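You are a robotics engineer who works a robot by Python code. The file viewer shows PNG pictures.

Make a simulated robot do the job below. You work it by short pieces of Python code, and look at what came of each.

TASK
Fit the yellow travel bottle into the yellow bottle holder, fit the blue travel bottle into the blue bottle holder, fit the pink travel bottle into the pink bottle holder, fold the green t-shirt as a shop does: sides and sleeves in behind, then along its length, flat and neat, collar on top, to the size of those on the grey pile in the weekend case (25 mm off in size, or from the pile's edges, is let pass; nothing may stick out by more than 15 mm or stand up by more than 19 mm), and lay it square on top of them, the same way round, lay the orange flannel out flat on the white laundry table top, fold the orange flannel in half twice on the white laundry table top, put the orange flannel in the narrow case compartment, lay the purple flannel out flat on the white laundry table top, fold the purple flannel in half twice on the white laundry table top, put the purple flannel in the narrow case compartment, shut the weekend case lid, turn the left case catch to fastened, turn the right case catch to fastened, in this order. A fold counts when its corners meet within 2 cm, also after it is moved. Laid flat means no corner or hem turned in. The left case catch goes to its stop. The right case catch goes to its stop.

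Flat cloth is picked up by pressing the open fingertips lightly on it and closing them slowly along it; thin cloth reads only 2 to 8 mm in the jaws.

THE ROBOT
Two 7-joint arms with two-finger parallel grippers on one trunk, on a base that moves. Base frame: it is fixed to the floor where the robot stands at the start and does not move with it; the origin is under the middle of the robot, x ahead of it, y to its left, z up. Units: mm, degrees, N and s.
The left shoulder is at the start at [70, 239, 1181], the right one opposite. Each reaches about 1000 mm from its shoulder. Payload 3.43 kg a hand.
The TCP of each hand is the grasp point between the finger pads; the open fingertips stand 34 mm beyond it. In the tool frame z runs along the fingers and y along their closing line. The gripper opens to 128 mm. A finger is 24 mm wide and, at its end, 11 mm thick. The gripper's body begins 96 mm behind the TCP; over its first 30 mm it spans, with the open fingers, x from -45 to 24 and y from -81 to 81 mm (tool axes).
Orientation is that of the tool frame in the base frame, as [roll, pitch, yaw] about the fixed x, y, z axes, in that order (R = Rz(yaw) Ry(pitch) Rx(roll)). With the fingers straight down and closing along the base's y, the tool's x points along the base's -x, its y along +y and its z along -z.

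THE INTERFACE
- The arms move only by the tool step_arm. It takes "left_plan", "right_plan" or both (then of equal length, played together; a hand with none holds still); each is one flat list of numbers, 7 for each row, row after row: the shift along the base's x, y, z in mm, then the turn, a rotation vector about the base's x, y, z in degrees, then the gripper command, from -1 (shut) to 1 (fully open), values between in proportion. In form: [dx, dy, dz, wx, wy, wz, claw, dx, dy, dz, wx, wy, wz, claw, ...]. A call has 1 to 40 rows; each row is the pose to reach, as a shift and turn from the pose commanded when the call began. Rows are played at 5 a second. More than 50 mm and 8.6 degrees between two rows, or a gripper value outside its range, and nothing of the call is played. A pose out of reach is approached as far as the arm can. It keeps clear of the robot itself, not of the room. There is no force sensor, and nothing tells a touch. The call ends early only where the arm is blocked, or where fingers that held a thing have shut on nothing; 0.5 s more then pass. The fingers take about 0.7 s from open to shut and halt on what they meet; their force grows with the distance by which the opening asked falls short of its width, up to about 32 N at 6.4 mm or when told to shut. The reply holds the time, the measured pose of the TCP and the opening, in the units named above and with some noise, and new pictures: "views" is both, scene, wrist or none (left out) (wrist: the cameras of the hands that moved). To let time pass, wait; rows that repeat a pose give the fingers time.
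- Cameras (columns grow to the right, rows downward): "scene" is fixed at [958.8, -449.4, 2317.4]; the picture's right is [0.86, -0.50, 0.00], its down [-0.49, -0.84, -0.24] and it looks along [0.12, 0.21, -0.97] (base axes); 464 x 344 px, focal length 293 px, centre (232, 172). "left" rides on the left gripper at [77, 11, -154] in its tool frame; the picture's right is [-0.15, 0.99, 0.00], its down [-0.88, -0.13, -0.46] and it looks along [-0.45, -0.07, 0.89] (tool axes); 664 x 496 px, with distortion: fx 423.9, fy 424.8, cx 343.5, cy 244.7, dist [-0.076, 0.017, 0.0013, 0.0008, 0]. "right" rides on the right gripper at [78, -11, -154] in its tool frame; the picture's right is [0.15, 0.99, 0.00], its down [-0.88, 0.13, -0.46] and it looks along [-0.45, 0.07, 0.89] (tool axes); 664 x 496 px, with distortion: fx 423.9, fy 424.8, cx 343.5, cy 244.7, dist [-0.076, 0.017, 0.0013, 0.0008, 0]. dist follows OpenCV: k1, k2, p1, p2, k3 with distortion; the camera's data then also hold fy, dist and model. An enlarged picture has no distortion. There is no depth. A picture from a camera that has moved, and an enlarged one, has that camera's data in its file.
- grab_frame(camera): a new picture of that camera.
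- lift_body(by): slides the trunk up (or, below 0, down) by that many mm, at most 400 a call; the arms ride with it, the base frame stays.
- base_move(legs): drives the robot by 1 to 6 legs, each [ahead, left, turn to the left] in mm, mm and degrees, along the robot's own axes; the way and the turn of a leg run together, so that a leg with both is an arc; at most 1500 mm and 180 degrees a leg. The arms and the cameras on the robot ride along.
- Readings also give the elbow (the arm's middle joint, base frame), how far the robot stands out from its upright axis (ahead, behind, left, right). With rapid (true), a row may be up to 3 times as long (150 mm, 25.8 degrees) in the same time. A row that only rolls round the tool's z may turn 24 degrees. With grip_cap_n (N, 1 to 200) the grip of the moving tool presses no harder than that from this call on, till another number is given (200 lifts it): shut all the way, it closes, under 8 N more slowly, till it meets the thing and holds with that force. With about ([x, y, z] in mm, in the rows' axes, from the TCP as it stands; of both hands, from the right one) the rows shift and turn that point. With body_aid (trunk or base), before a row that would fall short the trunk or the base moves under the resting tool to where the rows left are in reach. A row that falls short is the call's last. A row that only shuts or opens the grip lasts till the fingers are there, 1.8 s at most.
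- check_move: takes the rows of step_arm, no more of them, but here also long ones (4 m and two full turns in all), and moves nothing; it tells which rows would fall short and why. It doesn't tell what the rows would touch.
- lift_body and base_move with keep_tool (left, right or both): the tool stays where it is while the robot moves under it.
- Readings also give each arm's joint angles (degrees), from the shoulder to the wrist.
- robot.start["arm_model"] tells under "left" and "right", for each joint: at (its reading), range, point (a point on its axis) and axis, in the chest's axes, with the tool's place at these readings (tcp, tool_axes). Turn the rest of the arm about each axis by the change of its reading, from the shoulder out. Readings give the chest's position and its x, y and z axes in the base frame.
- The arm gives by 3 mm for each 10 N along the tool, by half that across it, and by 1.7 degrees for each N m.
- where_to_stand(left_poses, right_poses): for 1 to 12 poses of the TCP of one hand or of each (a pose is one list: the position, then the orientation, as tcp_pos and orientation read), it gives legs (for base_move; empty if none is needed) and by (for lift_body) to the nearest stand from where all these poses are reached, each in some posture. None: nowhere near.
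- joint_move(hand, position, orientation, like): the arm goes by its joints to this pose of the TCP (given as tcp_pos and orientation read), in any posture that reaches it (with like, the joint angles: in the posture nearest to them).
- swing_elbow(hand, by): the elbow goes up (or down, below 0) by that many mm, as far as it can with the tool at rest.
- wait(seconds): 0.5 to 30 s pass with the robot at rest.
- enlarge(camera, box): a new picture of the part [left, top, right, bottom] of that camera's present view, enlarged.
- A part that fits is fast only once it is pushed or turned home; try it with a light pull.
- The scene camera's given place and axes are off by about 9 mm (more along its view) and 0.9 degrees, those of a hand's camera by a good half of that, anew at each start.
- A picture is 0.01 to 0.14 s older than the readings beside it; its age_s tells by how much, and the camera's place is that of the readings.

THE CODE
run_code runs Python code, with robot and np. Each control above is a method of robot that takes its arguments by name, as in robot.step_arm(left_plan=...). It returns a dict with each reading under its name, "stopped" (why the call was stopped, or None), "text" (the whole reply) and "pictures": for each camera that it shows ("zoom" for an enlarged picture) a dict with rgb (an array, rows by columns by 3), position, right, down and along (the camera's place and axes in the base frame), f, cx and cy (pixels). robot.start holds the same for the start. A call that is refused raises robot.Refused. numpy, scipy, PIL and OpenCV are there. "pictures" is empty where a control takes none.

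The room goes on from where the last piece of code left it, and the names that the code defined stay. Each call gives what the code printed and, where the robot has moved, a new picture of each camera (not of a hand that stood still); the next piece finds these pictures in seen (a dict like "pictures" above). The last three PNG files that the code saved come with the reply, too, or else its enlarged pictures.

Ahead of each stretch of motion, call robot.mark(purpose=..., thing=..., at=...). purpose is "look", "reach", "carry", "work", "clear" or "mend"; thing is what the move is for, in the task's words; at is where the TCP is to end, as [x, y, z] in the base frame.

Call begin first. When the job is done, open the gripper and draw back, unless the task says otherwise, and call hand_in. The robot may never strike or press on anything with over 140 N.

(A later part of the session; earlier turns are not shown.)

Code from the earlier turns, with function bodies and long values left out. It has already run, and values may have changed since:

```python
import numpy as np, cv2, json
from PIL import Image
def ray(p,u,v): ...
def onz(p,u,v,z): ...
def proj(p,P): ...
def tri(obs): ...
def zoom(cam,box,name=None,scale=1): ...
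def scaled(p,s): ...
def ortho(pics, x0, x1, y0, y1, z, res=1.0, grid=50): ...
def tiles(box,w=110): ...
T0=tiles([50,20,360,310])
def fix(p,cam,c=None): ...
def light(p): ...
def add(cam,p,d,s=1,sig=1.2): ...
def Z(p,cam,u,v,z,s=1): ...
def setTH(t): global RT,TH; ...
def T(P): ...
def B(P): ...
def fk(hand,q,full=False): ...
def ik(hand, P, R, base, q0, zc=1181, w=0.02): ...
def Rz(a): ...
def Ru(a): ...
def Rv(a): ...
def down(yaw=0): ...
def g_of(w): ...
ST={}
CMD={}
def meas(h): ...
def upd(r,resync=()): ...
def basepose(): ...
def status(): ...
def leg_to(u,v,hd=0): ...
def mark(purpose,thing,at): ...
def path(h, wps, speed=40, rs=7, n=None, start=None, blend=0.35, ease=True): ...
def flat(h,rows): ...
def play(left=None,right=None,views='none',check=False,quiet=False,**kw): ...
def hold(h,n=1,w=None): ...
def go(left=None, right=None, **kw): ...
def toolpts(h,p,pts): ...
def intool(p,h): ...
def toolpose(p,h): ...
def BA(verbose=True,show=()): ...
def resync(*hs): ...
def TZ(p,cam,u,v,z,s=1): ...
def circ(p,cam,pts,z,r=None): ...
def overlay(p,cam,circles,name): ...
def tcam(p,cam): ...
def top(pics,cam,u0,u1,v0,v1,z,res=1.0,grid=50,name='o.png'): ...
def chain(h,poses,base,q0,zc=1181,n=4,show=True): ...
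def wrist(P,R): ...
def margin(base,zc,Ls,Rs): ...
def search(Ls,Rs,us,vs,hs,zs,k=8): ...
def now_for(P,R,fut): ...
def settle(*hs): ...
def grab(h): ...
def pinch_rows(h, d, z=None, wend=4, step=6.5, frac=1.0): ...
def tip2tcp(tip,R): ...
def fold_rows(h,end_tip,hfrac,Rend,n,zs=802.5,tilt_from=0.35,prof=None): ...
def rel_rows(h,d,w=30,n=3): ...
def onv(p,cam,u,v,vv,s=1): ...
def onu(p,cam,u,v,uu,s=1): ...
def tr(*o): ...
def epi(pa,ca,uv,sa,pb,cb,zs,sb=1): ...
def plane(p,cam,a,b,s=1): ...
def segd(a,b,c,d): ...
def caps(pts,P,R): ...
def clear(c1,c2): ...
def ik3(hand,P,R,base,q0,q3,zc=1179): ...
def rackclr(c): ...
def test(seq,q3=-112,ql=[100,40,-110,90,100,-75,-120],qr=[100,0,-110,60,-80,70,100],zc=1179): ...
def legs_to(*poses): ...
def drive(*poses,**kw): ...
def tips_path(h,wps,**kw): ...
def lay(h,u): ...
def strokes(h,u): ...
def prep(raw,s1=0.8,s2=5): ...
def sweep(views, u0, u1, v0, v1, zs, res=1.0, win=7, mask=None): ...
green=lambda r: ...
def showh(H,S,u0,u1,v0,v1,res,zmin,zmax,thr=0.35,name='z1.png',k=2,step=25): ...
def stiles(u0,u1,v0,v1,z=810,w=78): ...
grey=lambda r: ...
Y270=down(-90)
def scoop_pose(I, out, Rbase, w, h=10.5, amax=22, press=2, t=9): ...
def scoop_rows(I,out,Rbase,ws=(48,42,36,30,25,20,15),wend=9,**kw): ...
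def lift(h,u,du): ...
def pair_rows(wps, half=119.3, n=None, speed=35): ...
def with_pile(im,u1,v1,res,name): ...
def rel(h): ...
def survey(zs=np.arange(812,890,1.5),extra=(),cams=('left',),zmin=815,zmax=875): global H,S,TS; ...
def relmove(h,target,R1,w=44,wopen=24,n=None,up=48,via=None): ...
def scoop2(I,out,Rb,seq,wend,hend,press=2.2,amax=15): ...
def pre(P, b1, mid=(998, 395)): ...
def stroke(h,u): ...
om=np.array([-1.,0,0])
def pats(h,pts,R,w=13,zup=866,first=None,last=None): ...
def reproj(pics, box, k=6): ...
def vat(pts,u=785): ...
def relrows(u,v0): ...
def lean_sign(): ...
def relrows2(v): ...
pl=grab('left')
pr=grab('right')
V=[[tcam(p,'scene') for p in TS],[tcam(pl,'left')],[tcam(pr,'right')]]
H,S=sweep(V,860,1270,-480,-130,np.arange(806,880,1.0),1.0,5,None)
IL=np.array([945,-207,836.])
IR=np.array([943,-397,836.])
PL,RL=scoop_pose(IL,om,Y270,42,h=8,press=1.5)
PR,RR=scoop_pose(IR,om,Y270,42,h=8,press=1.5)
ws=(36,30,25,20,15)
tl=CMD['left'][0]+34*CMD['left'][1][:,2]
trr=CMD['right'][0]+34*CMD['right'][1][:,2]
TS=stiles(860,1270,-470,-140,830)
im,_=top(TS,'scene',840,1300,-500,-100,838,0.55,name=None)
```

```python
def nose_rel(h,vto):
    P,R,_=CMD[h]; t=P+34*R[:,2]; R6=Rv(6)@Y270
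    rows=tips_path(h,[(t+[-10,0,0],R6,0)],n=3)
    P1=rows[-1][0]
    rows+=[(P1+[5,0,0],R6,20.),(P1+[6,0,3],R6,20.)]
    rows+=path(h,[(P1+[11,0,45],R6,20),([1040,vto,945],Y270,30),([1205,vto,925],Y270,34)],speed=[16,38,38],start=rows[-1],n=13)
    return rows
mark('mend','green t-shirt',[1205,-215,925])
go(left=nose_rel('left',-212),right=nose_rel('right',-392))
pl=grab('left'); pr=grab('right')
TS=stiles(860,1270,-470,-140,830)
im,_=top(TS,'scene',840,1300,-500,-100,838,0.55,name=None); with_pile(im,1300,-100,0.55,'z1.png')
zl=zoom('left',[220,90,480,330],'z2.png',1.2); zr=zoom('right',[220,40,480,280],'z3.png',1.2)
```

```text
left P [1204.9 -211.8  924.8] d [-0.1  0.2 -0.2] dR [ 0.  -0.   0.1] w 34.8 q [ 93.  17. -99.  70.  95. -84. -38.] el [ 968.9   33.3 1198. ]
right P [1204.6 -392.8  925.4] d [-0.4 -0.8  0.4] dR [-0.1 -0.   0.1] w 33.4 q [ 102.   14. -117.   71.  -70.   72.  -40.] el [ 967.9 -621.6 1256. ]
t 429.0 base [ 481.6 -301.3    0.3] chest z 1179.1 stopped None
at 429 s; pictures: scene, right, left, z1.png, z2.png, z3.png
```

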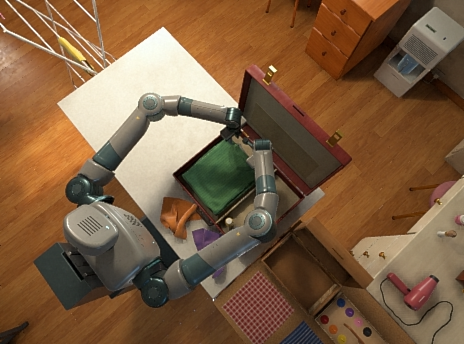

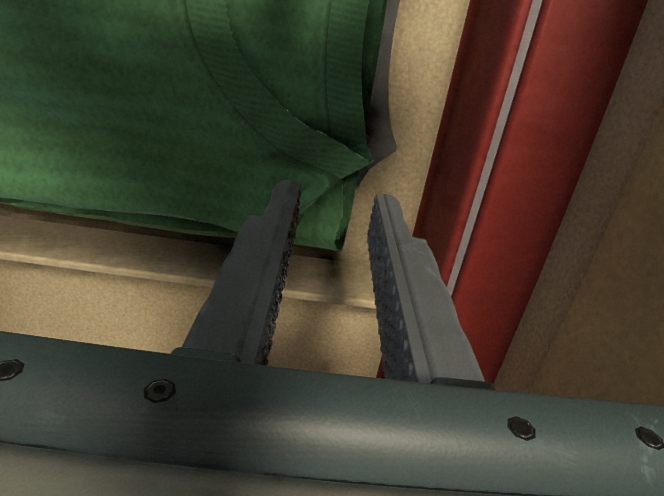

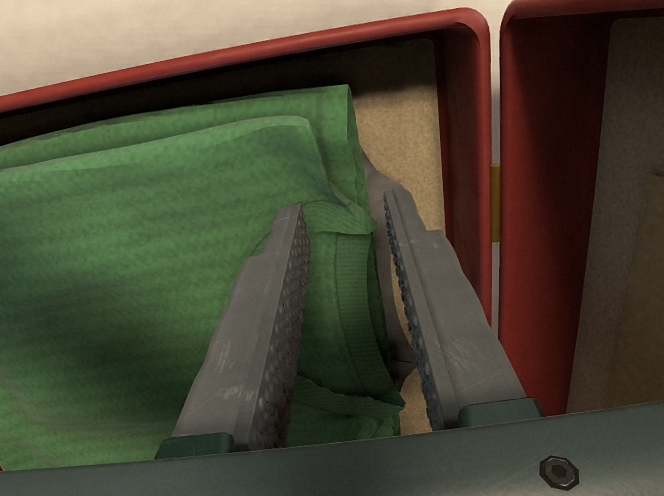

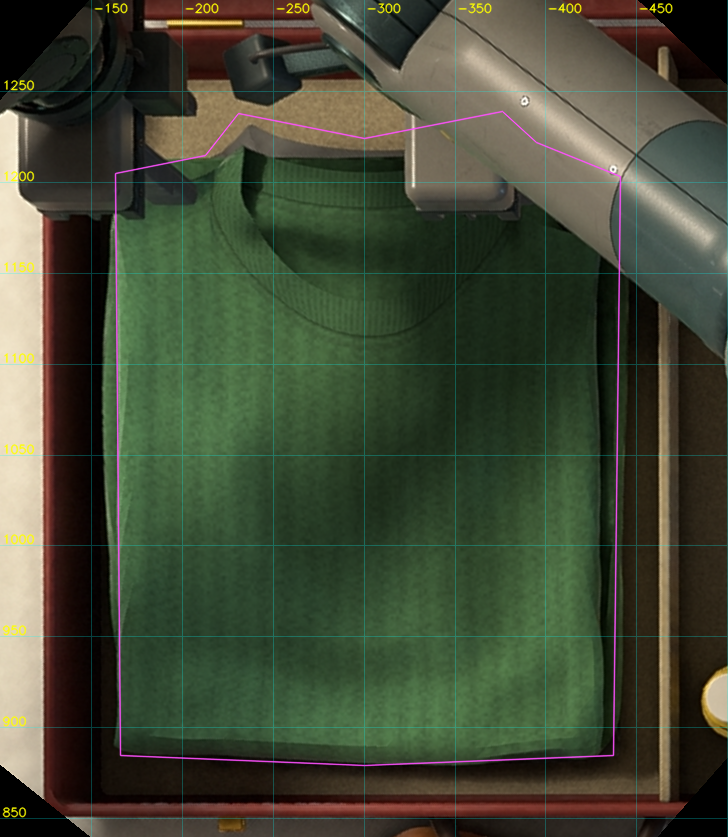

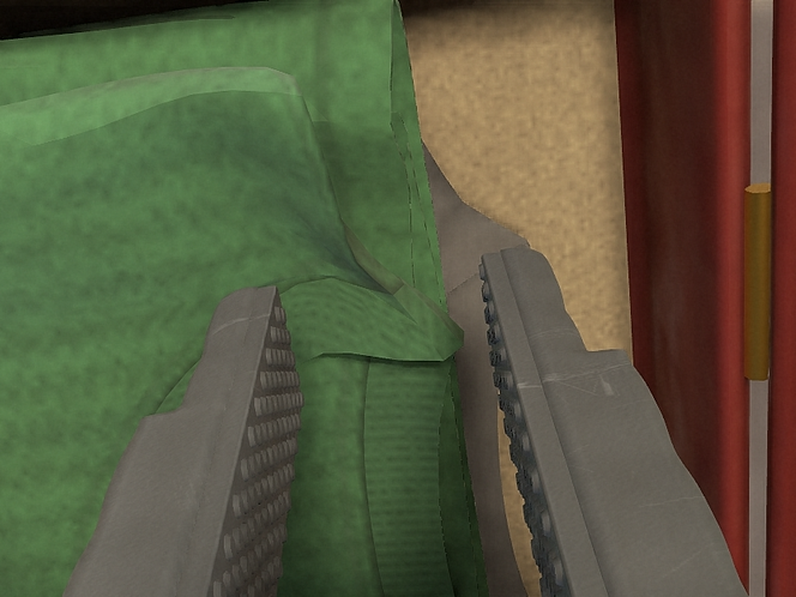

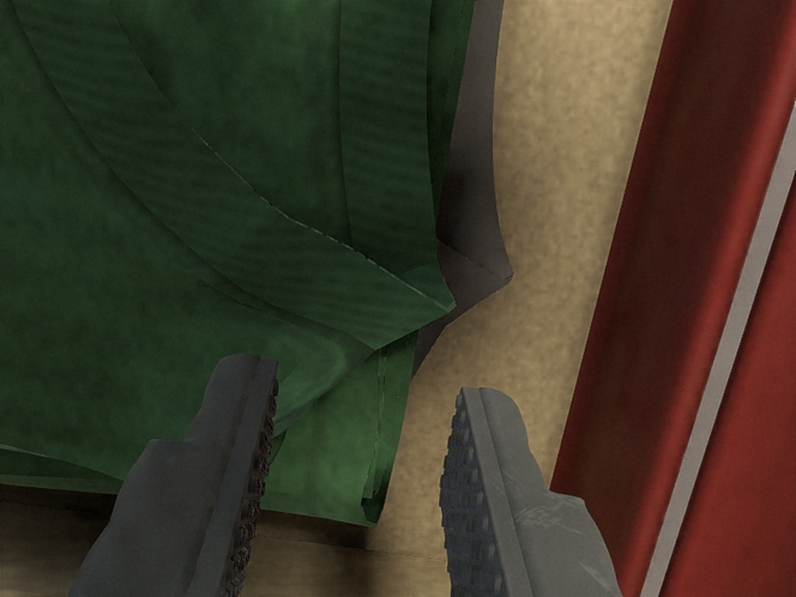

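```python
print('right tip',tr((zr,'right',455,305,1.2),(pl,'left',403,403,1)))
V=[[tcam(p,'scene') for p in TS],[tcam(zl,'left'),tcam(pl,'left')],[tcam(zr,'right'),tcam(pr,'right')]]
H,S=sweep(V,1130,1250,-460,-140,np.arange(815,870,0.75),0.5,3.5,green)
showh(H,S,1130,1250,-460,-140,0.5,820,860,name='z1.png',k=2,step=10)
a,_=top([zl,pl],'left',1130,1250,-300,-140,845,0.25,grid=10,name=None)
b_,_=top([zr,pr],'right',1130,1250,-460,-300,845,0.25,grid=10,name=None)
Image.fromarray(np.hstack([a,b_])).save('z2.png')
```

```text
right tip (array([1222.2, -375.5,  849.1]), [1.1, 1.1])
at 429 s; pictures: z1.png, z2.png
```

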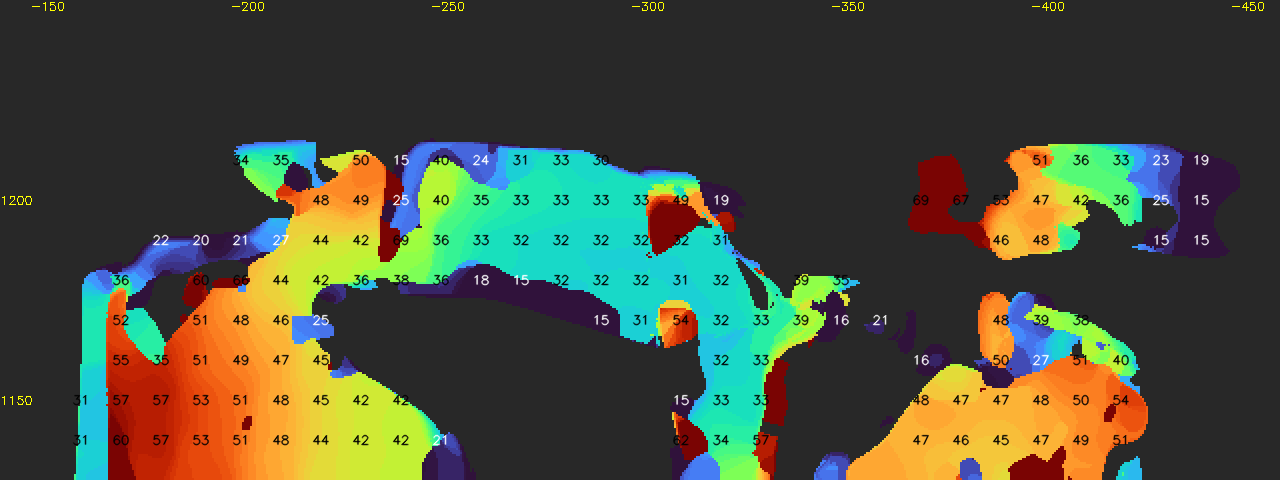

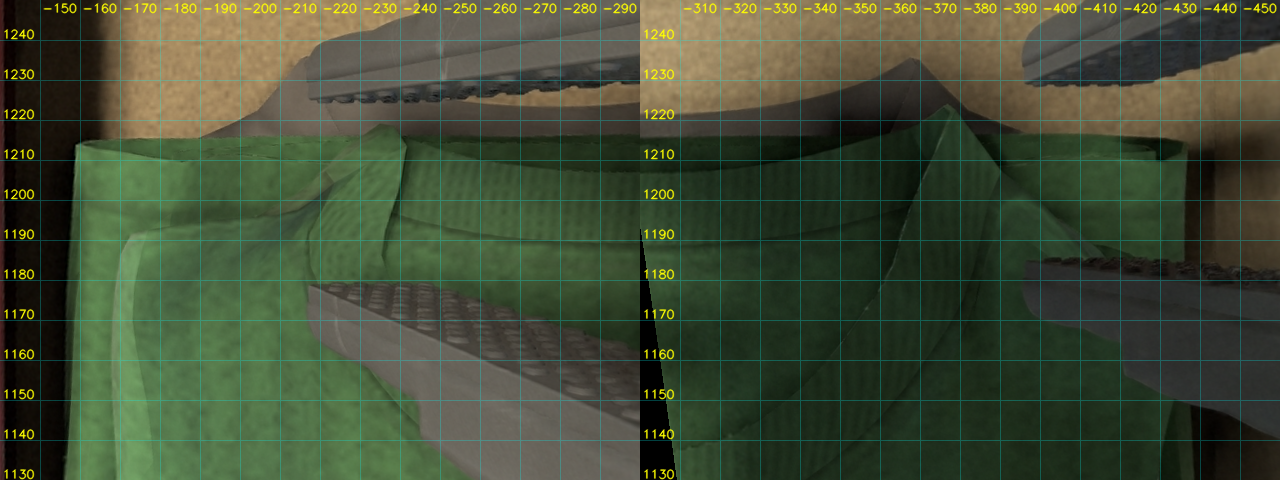

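```python
PL=np.array([1199,-215,873.3]); PR=np.array([1203,-391,873.6])
mark('mend','green t-shirt',PL)
def hov(h,P,w0):
    r=path(h,[(P+[0,0,22],Y270,w0),(P,Y270,w0)],speed=[18,11],n=6)
    r+=[(P-[(w0-w)/2*0.8,0,0],Y270,float(w)) for w in (33,26,19,13)]+[(P-[(w0-3)/2*0.8,0,0],Y270,0.)]*2
    return r
go(left=hov('left',PL,40),right=hov('right',PR,42))
go(left=path('left',[(CMD['left'][0]+[3,0,16],Y270,0),(CMD['left'][0]+[12,0,24],Y270,0)],n=5),right=path('right',[(CMD['right'][0]+[3,0,16],Y270,0),(CMD['right'][0]+[12,0,24],Y270,0)],n=5))
TS=stiles(860,1270,-470,-140,830)
im,_=top(TS,'scene',840,1300,-500,-100,838,0.55,name=None); with_pile(im,1300,-100,0.55,'z1.png')
```

```text
left P [1184.3 -214.4  873.5] d [0.1 0.6 0.2] dR [-0.1  0.1 -0. ] w 3.0 q [ 89.  19. -99.  75.  92. -80. -34.] el [ 966.7   43.9 1168. ]
right P [1187.3 -391.3  874.3] d [-0.1 -0.3  0.7] dR [0.2 0.1 0.1] w 2.5 q [  99.   15. -118.   74.  -74.   68.  -36.] el [ 969.8 -628.1 1231. ]
t 432.3 base [ 481.7 -301.3    0.3] chest z 1179.1 stopped None
left P [1195.7 -214.1  896.8] d [-0.5  0.9 -0.5] dR [-0.1  0.2 -0. ] w 3.0 q [  92.   18. -100.   72.   94.  -82.  -36.] el [ 968.6   37.5 1183. ]
right P [1198.8 -391.4  897.5] d [-0.6 -0.4 -0.1] dR [0.1 0.2 0.1] w 2.5 q [ 100.   15. -117.   72.  -72.   71.  -39.] el [ 969.5 -624.  1238. ]
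t 434.1 base [ 481.6 -301.3    0.3] chest z 1175.9 stopped None
at 434 s; pictures: scene, right, left, z1.png
```

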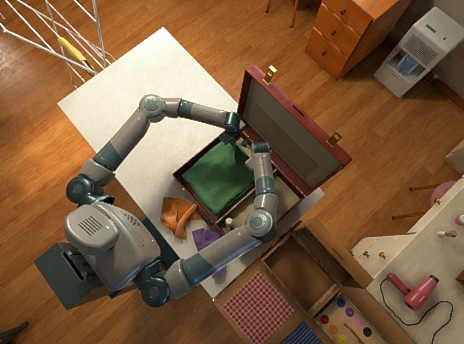

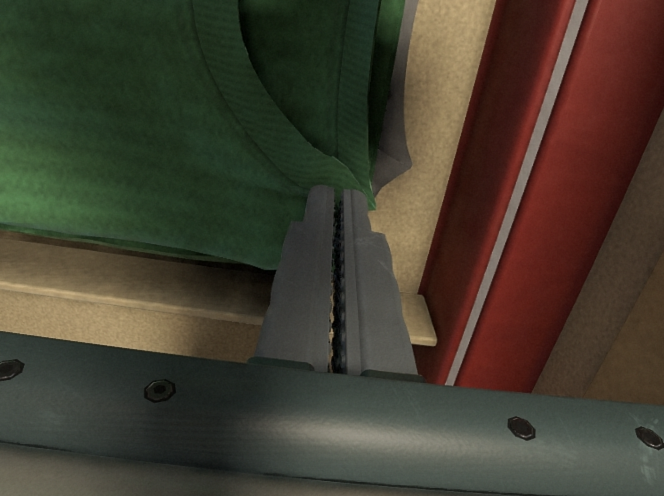

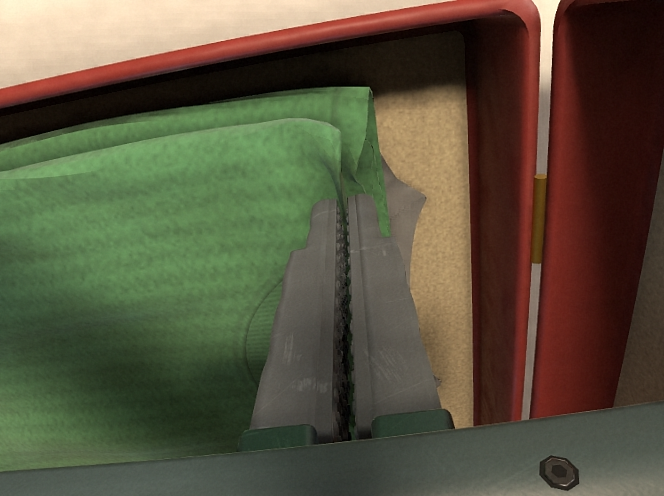

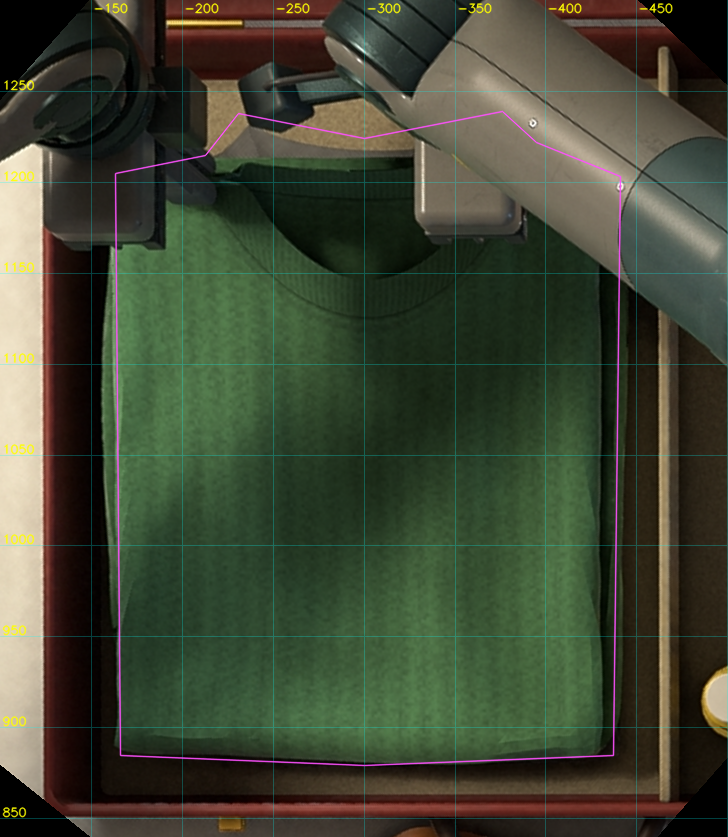

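```python
mark('mend','green t-shirt',CMD['left'][0]+[16,0,-18])
def fw(h):
    P=CMD[h][0]; return path(h,[(P+[11,0,-2],Y270,0),(P+[15,0,-18],Y270,0)],speed=6,n=7)
go(left=fw('left'),right=fw('right'))
TS=stiles(860,1270,-470,-140,830)
im,_=top(TS,'scene',840,1300,-500,-100,838,0.55,name=None); with_pile(im,1300,-100,0.55,'z1.png')
```

```text
left P [1210.4 -214.1  879. ] d [-0.8  0.9 -0.3] dR [-0.1  0.2 -0. ] w 3.0 q [  90.   16. -100.   68.   93.  -81.  -39.] el [ 971.5   24.8 1171. ]
right P [1214.6 -391.   879.9] d [0.2 0.  0.3] dR [-0.1 -0.1 -0. ] w 2.5 q [  98.   13. -117.   67.  -72.   70.  -41.] el [ 973.7 -611.5 1224. ]
t 435.9 base [ 481.6 -301.3    0.3] chest z 1179.2 stopped None
at 437 s; pictures: scene, right, left, z1.png
```

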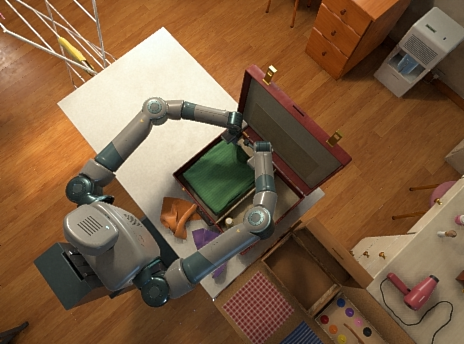

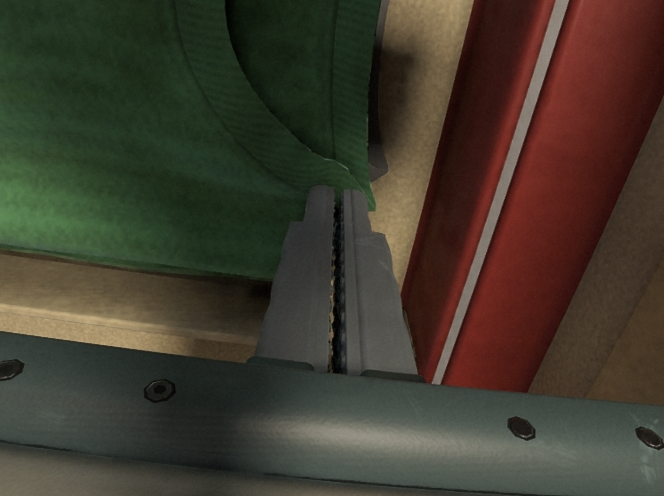

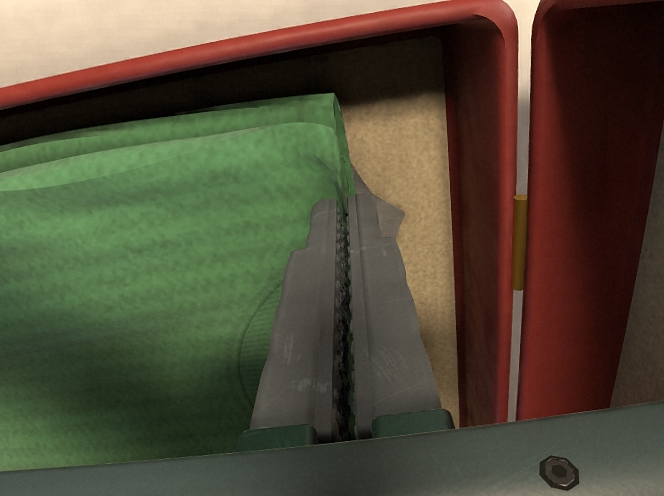

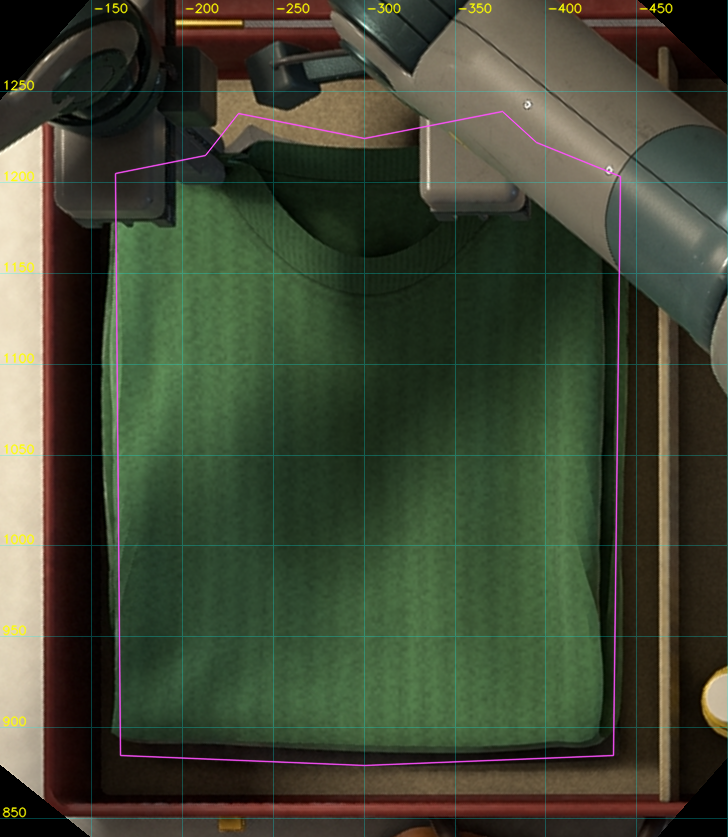

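```python
def rel3(h,to):
    P=CMD[h][0]
    r=[(P+[5,0,-1],Y270,16.),(P+[12,0,0],Y270,24.),(P+[17,0,4],Y270,24.),(P+[19,0,16],Y270,24.)]
    return r+path(h,[(P+[12,0,45],Y270,24),(to,Y270,30)],speed=[20,34],start=r[-1],n=7)
mark('clear','green t-shirt',[1130,-178,945])
go(left=rel3('left',[1130,-178,945]),right=rel3('right',[1130,-422,945]))
prev=[[tcam(grab(c),c)] for c in ('left','right')]
survey(cams=('left','right'),zs=np.arange(815,880,1.0),zmin=820,zmax=870)
```

```text
left P [1129.7 -177.4  944.3] d [-0.3  0.6 -0.7] dR [-0.1 -0.2 -0. ] w 30.0 q [ 96.  28. -99.  92.  95. -84. -27.] el [ 942.5  107.1 1216. ]
right P [1130.4 -422.5  944.8] d [ 0.4 -0.5 -0.2] dR [ 0.2 -0.  -0. ] w 30.6 q [ 108.   23. -118.   91.  -73.   70.  -29.] el [ 941.  -686.9 1291. ]
t 439.6 base [ 481.7 -301.3    0.3] chest z 1178.3 stopped None
at 440 s; pictures: scene, right, left, z1.png, z2.png
```

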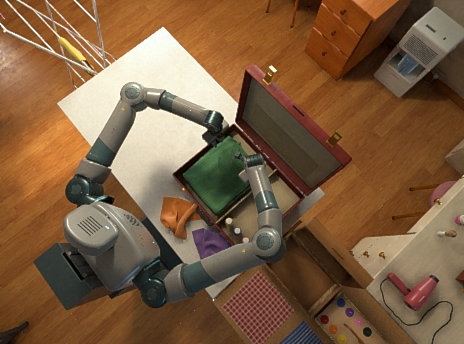

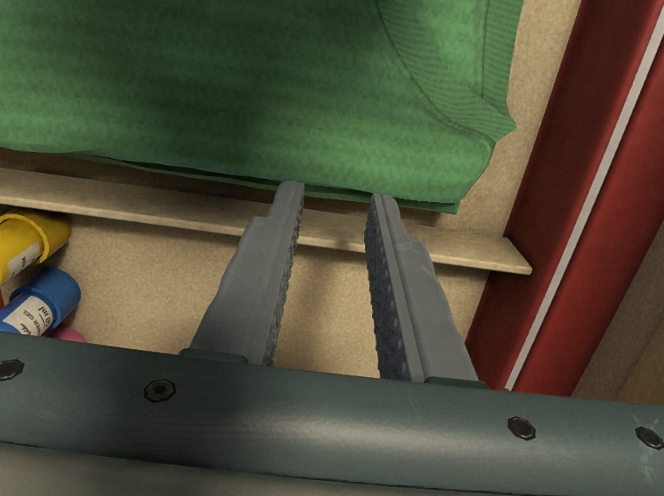

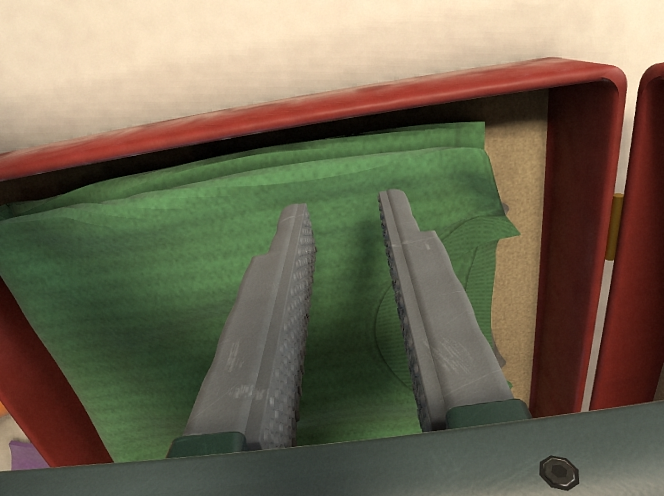

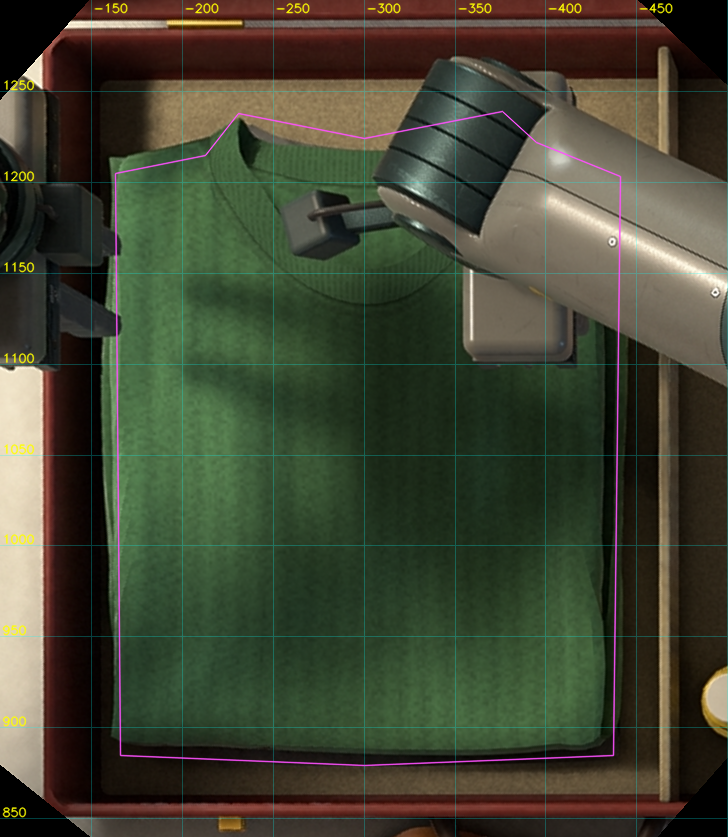

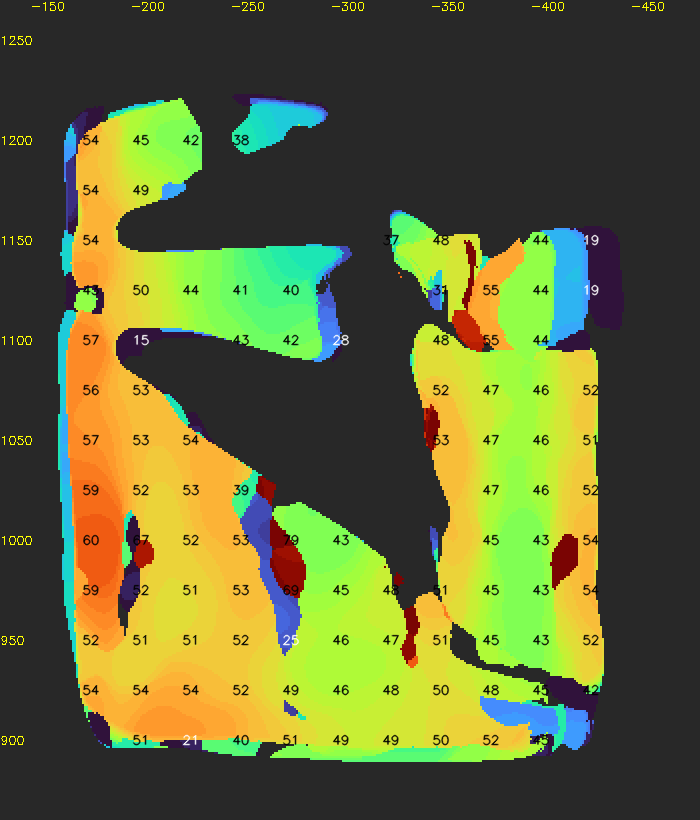

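```python
mark('work','green t-shirt',[920,-180,864])
us=[1172,1088,1004,920]
rl=pats('left',[(u,-180,864.5) for u in us],Y270,w=30,zup=906); rr=pats('right',[(u,-417,863.5) for u in us],Y270,w=30,zup=906)
print(len(rl),len(rr))
rl+=path('left',[([925,-190,940],Y270,30)],start=rl[-1],n=3); rr+=path('right',[([925,-405,940],Y270,30)],start=rr[-1],n=3)
go(left=rl,right=rr)
survey(cams=('left','right'),zs=np.arange(815,880,1.0),zmin=820,zmax=870)
```

```text
31 31
left P [ 924.  -189.1  940.3] d [-1.   0.9  0.3] dR [-0.1  0.  -0. ] w 29.3 q [ 97.  34. -99. 130.  91. -82.   6.] el [ 923.   146.2 1222. ]
right P [ 924.1 -405.5  940.1] d [-0.9 -0.5  0.1] dR [-0.2 -0.1  0.1] w 29.6 q [ 115.   26. -120.  130.  -84.   62.    6.] el [ 918.4 -705.3 1334. ]
t 446.8 base [ 481.6 -301.3    0.3] chest z 1179.1 stopped None
at 447 s; pictures: scene, right, left, z1.png, z2.png
```

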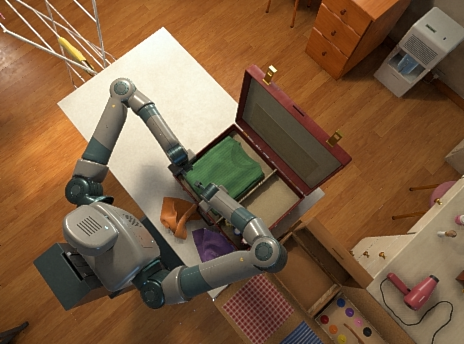

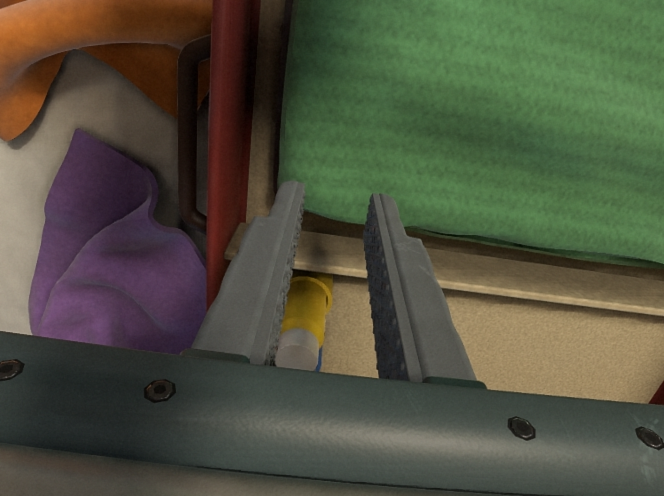

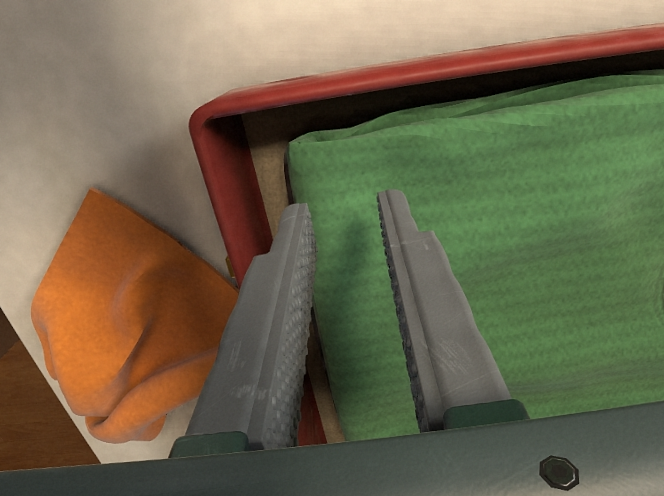

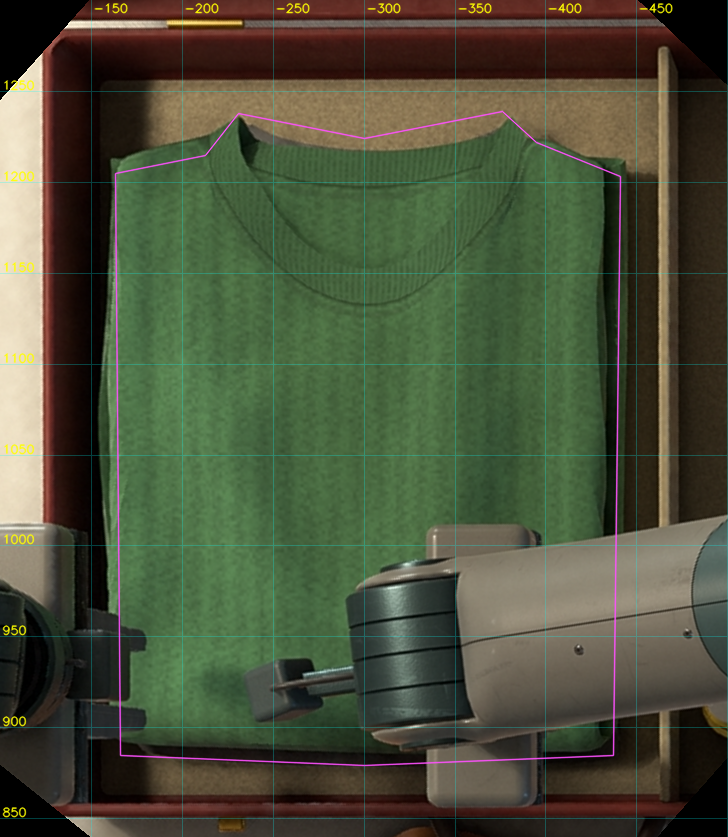

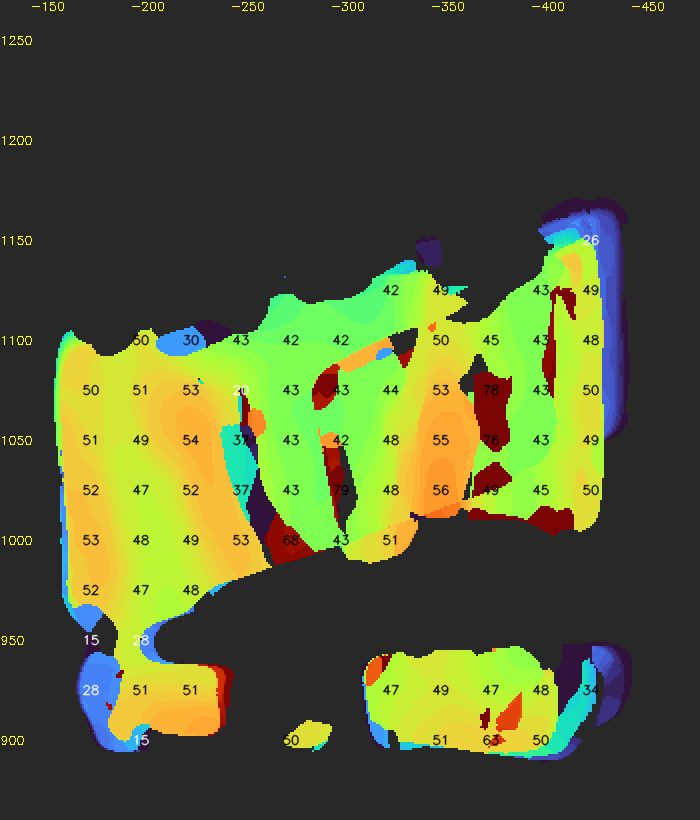

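```python
mark('work','green t-shirt',[1045,-348,868])
def patseq(h,pts,n_move,zup=908,w=30,via=None,start=None):
    rows=[]; cur=start or CMD[h]
    for k,(u,v,z) in enumerate(pts):
        up=np.array([u,v,zup],float); dn=np.array([u,v,z],float)
        wp=([(np.array(via[k],float),Y270,w)] if via and via[k] is not None else [])+[(up,Y270,w)]
        rows+=path(h,wp,start=cur,n=n_move[k])
        rows+=[(dn+[0,0,12],Y270,float(w)),(dn,Y270,float(w)),(dn,Y270,float(w)),(dn,Y270,float(w)),(up-[0,0,3],Y270,float(w))]; cur=rows[-1]
    return rows
nm=[5,2,8,2]
rl=patseq('left',[(922,-215,866),(922,-245,865),(1055,-228,867),(1012,-243,866)],nm,via=[None,None,[985,-198,912],None])
rr=patseq('right',[(1068,-352,867),(1090,-352,867),(915,-372,866),(868+60,-392,866)],nm,via=[None,None,[1000,-392,912],None])
b=basepose()
def minclr(rl,rr):
    ql=list(ST['left_joint angles']); qr=list(ST['right_joint angles']); m=[]
    for a,c in list(zip(rl,rr))[::2]:
        ql,_,pa=ik3('left',a[0],a[1],b,ql,-100,1179); qr,_,pb=ik3('right',c[0],c[1],b,qr,-120,1179)
        m.append(round(clear(caps(pa,a[0],a[1]),caps(pb,c[0],c[1]))))
    return m
print(minclr(rl,rr))
```

```text
[53, 41, 55, 56, 56, 55, 47, 47, 47, 45, 41, 46, 54, 54, 54, 36, 24, 24, 24]
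at 447 s; pictures: none, as the robot has not moved
```

```python
def step(h,cur,tgt,n,pat=True,via=None,w=30):
    u,v,z=tgt; up=np.array([u,v,908 if pat else z],float); dn=np.array([u,v,z],float)
    rows=path(h,([(np.array(via,float),Y270,w)] if via is not None else [])+[(up,Y270,w)],start=cur,n=n)
    rows+=[(dn+[0,0,12],Y270,float(w)),(dn,Y270,float(w)),(dn,Y270,float(w)),(dn,Y270,float(w)),(up-[0,0,3],Y270,float(w))] if pat else [rows[-1]]*5
    return rows
rl=step('left',CMD['left'],(922,-225,866),5); rr=step('right',CMD['right'],(1084,-350,867),5,via=[1010,-392,925])
a=path('left',[([960,-170,915],Y270,30),([1060,-160,915],Y270,30)],start=rl[-1],n=8); rl+=a
rr+=[rr[-1]]*0+step('right',rr[-1],(1021,-346,867),3)
rl+=step('left',rl[-1],(1060,-228,867),5,via=[1066,-180,912]); rr+=step('right',rr[-1],(922,-372,866),5,via=[975,-380,912])
rl+=step('left',rl[-1],(1008,-245,866),4); rr+=path('right',[([900,-440,935],Y270,30),([880,-470,965],Y270,40)],start=rr[-1],n=9)
rl+=path('left',[([960,-230,950],Y270,40)],start=rl[-1],n=4); rr+=[rr[-1]]*4
print(len(rl),len(rr),minclr(rl,rr))
```

```text
41 41 [57, 53, 60, 60, 60, 50, 37, 31, 35, 45, 55, 53, 52, 52, 50, 49, 77, 101, 117, 110, 104]
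at 447 s; pictures: none, as the robot has not moved
```

```python
go(left=rl,right=rr)
survey(cams=('left','right'),zs=np.arange(815,880,1.0),zmin=820,zmax=870)
```

```text
left P [ 959.4 -229.5  949.8] d [-0.6  0.5 -0.2] dR [-0.1 -0.2 -0. ] w 39.0 q [ 98.  28. -98. 122.  93. -83.   4.] el [ 942.5  107.1 1227. ]
right P [ 879.8 -470.5  965. ] d [-0.2 -0.5  0. ] dR [-0.2  0.2  0.1] w 38.8 q [ 122.   36. -123.  140.  -83.   63.    5.] el [ 871. -772. 1353.]
t 456.1 base [ 481.6 -301.3    0.3] chest z 1178.8 stopped None
at 456 s; pictures: scene, right, left, z1.png, z2.png
```

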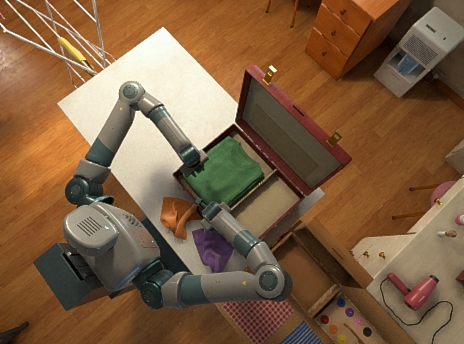

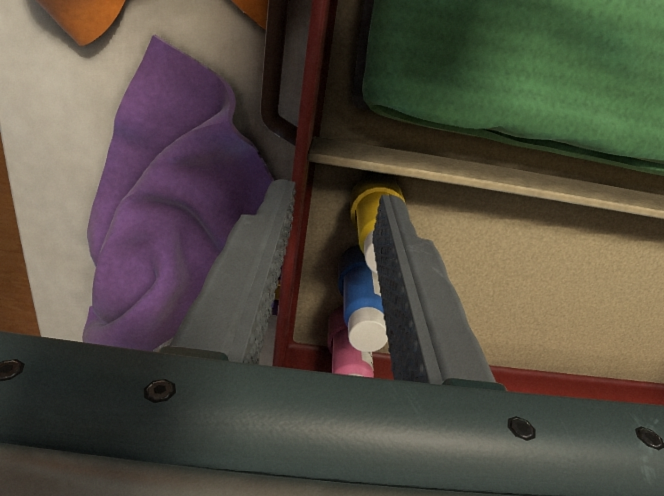

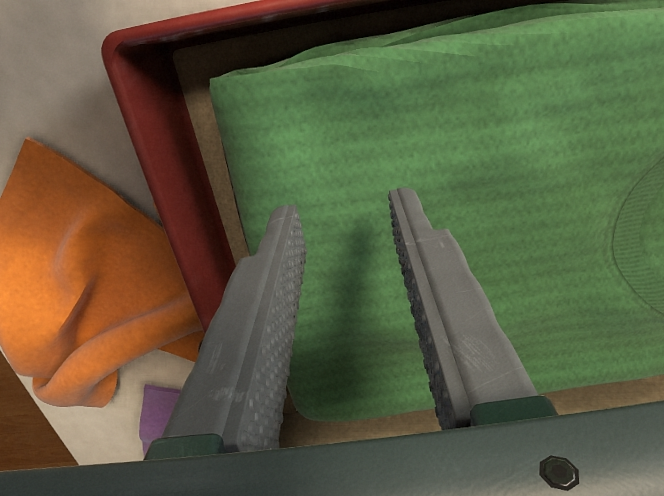

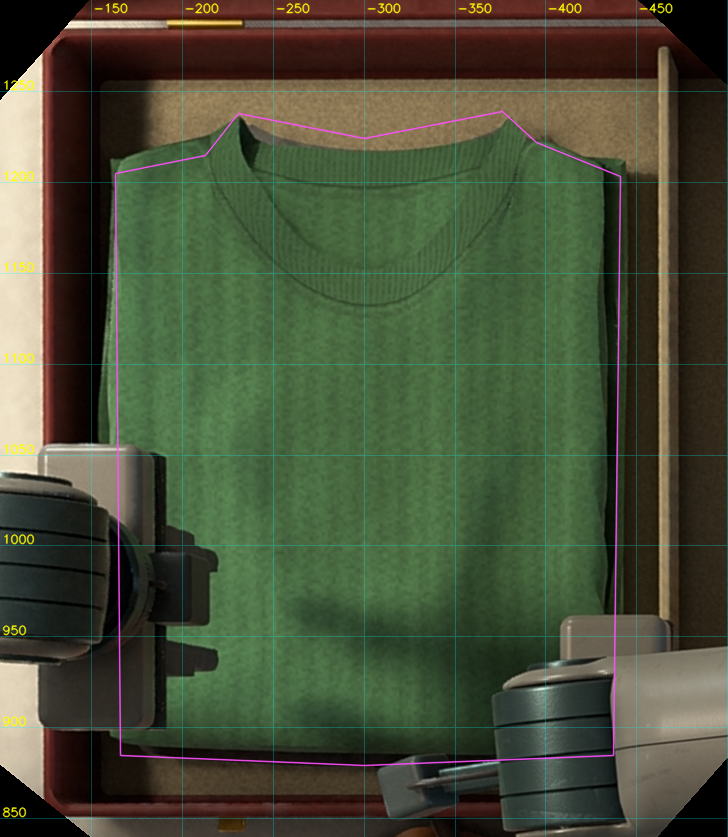

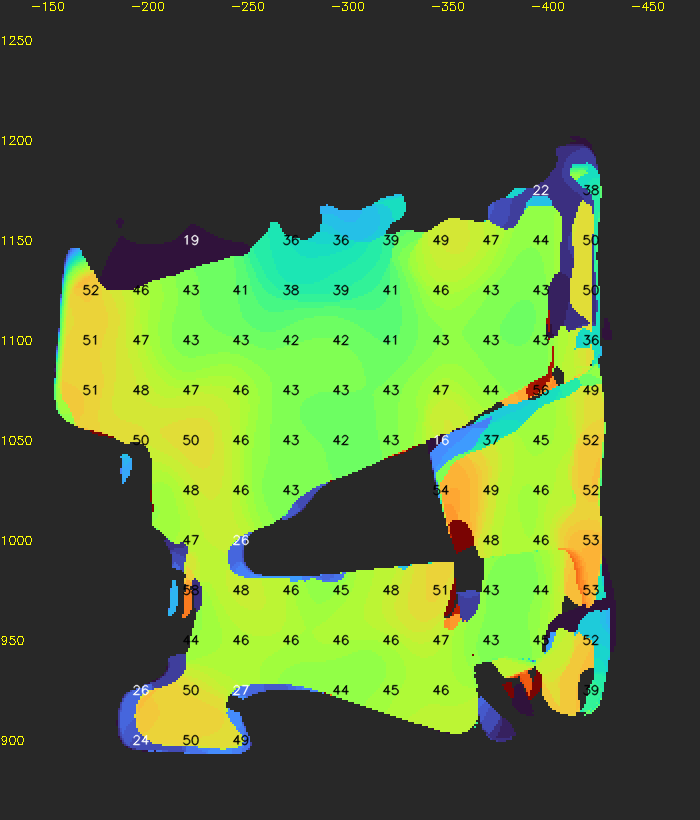

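```python
TF=stiles(630,880,-700,-160,812,60)
im,_=top(TF,'scene',620,900,-700,-160,806,0.4,grid=25,name='z1.png')
im,_=top(T0,'scene',620,900,-700,-160,806,0.4,grid=25,name='z2.png')
zl=zoom('left',[0,120,240,420],'z3.png',1.5)
```

```text
at 456 s; pictures: z1.png, z2.png, z3.png
```

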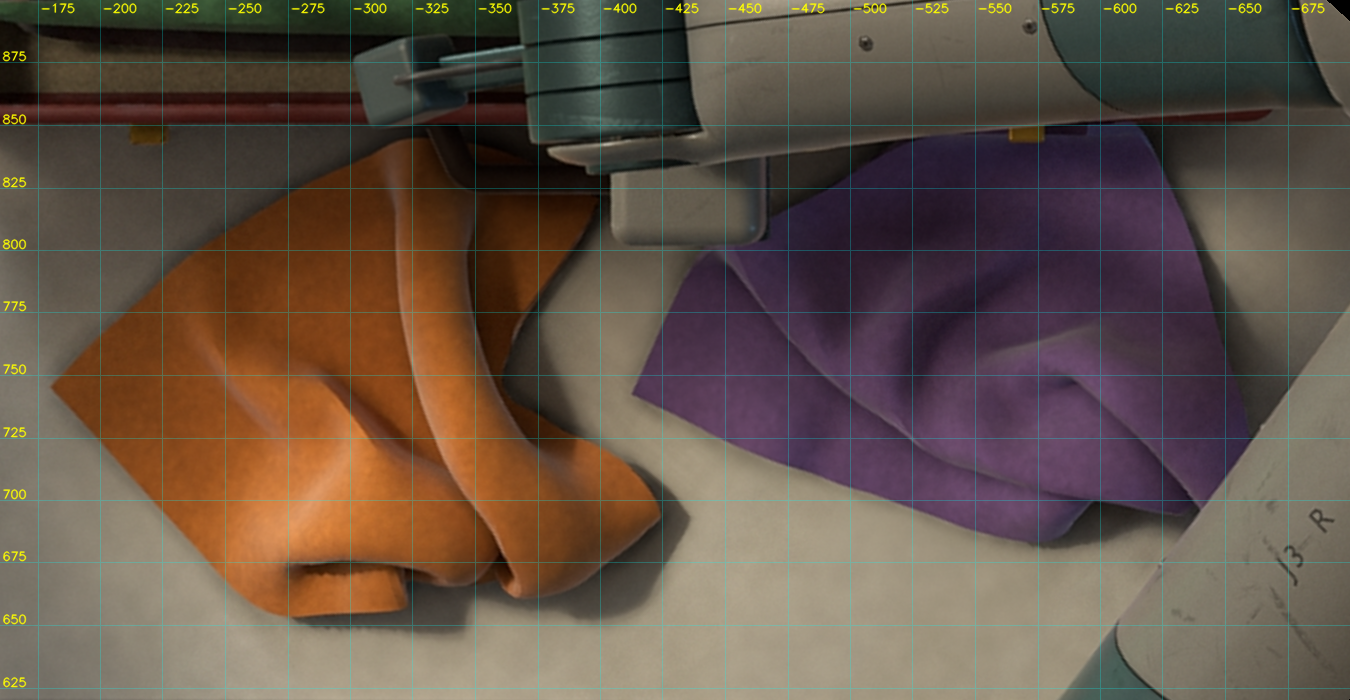

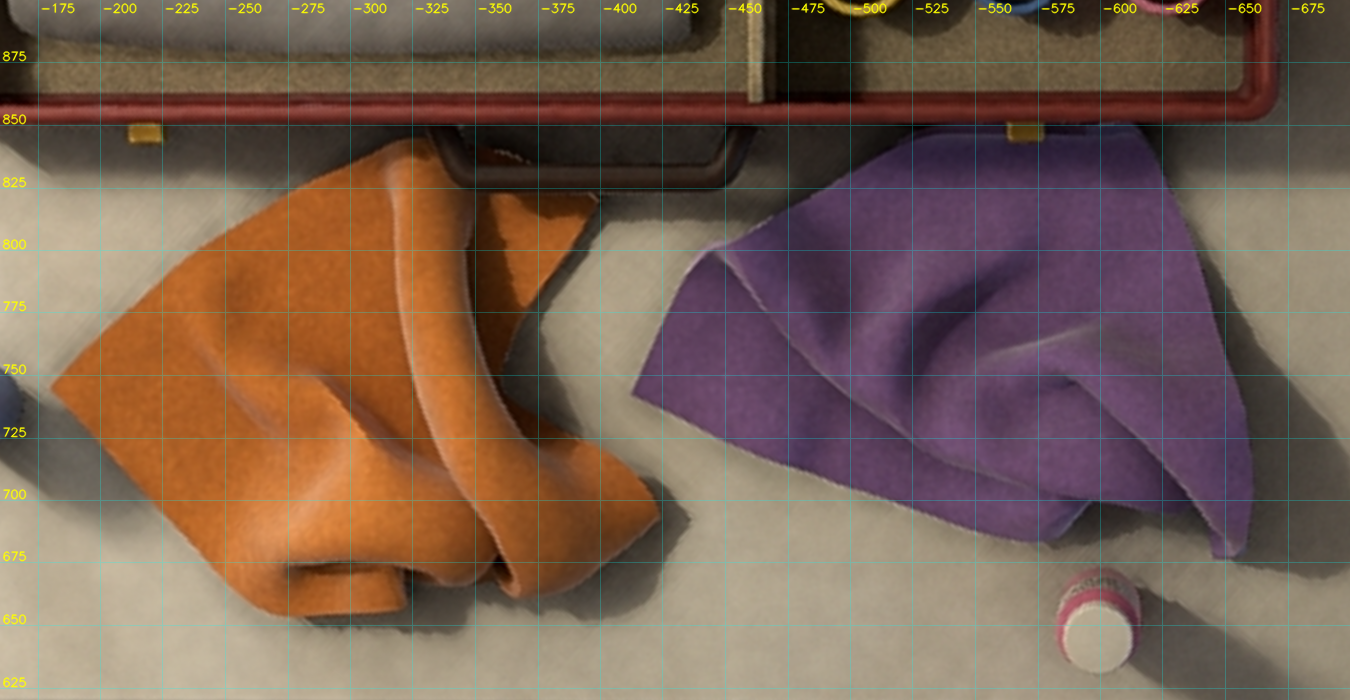

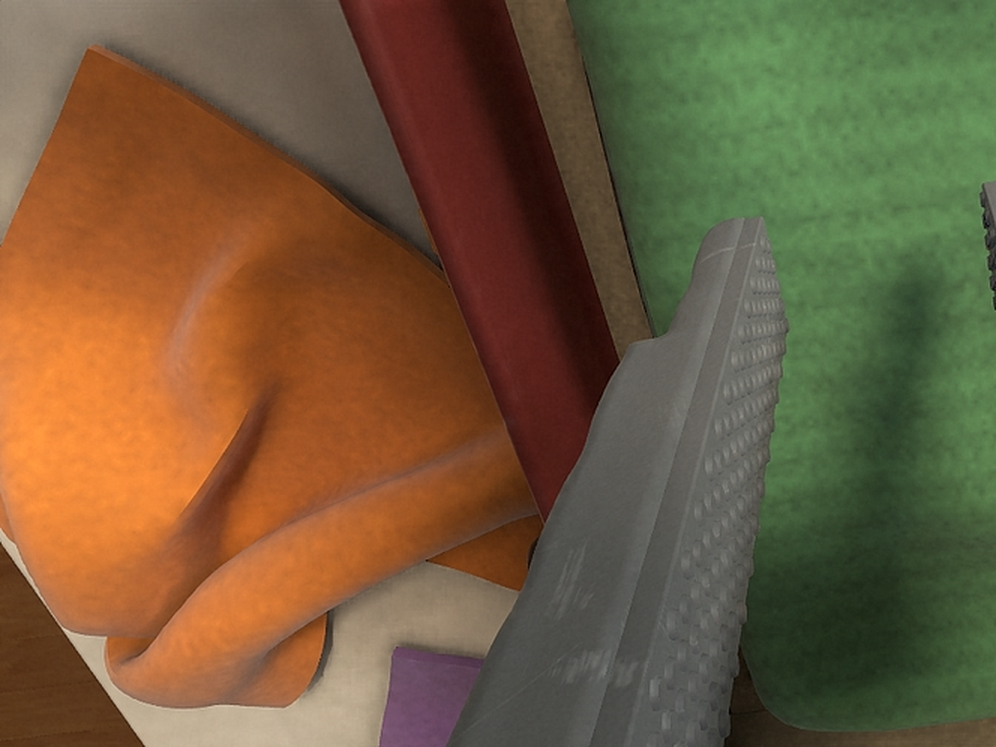

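```python
mark('reach','orange flannel',[768,-139,950])
drive((290,-210,0))
TF=stiles(630,880,-700,-160,812,60)
im,_=top(TF,'scene',620,900,-700,-160,803,0.4,grid=25,name='z1.png')
pl=grab('left'); pr=grab('right')
a,_=top([pl],'left',640,860,-430,-150,803,0.4,grid=20,name='z2.png')
```

```text
left settled [ 770.5 -141.9  950.3]
right settled [ 690.  -381.3  965.5]
left P [ 770.7 -141.7  950.3] d [ 0.2  0.2 -0. ] dR [-0.1 -0.1  0. ] w 39.0 q [ 98.  28. -98. 122.  93. -83.   4.] el [ 755.9  194.3 1227. ]
right P [ 689.8 -382.1  965.6] d [-0.2 -0.8  0.1] dR [-0.1 -0.  -0.1] w 38.8 q [ 122.   36. -123.  140.  -83.   63.    5.] el [ 680.4 -684.1 1354. ]
t 458.1 base [ 291.  -213.9   -0.2] chest z 1178.9 stopped None
at 458 s; pictures: scene, right, left, z1.png, z2.png
```

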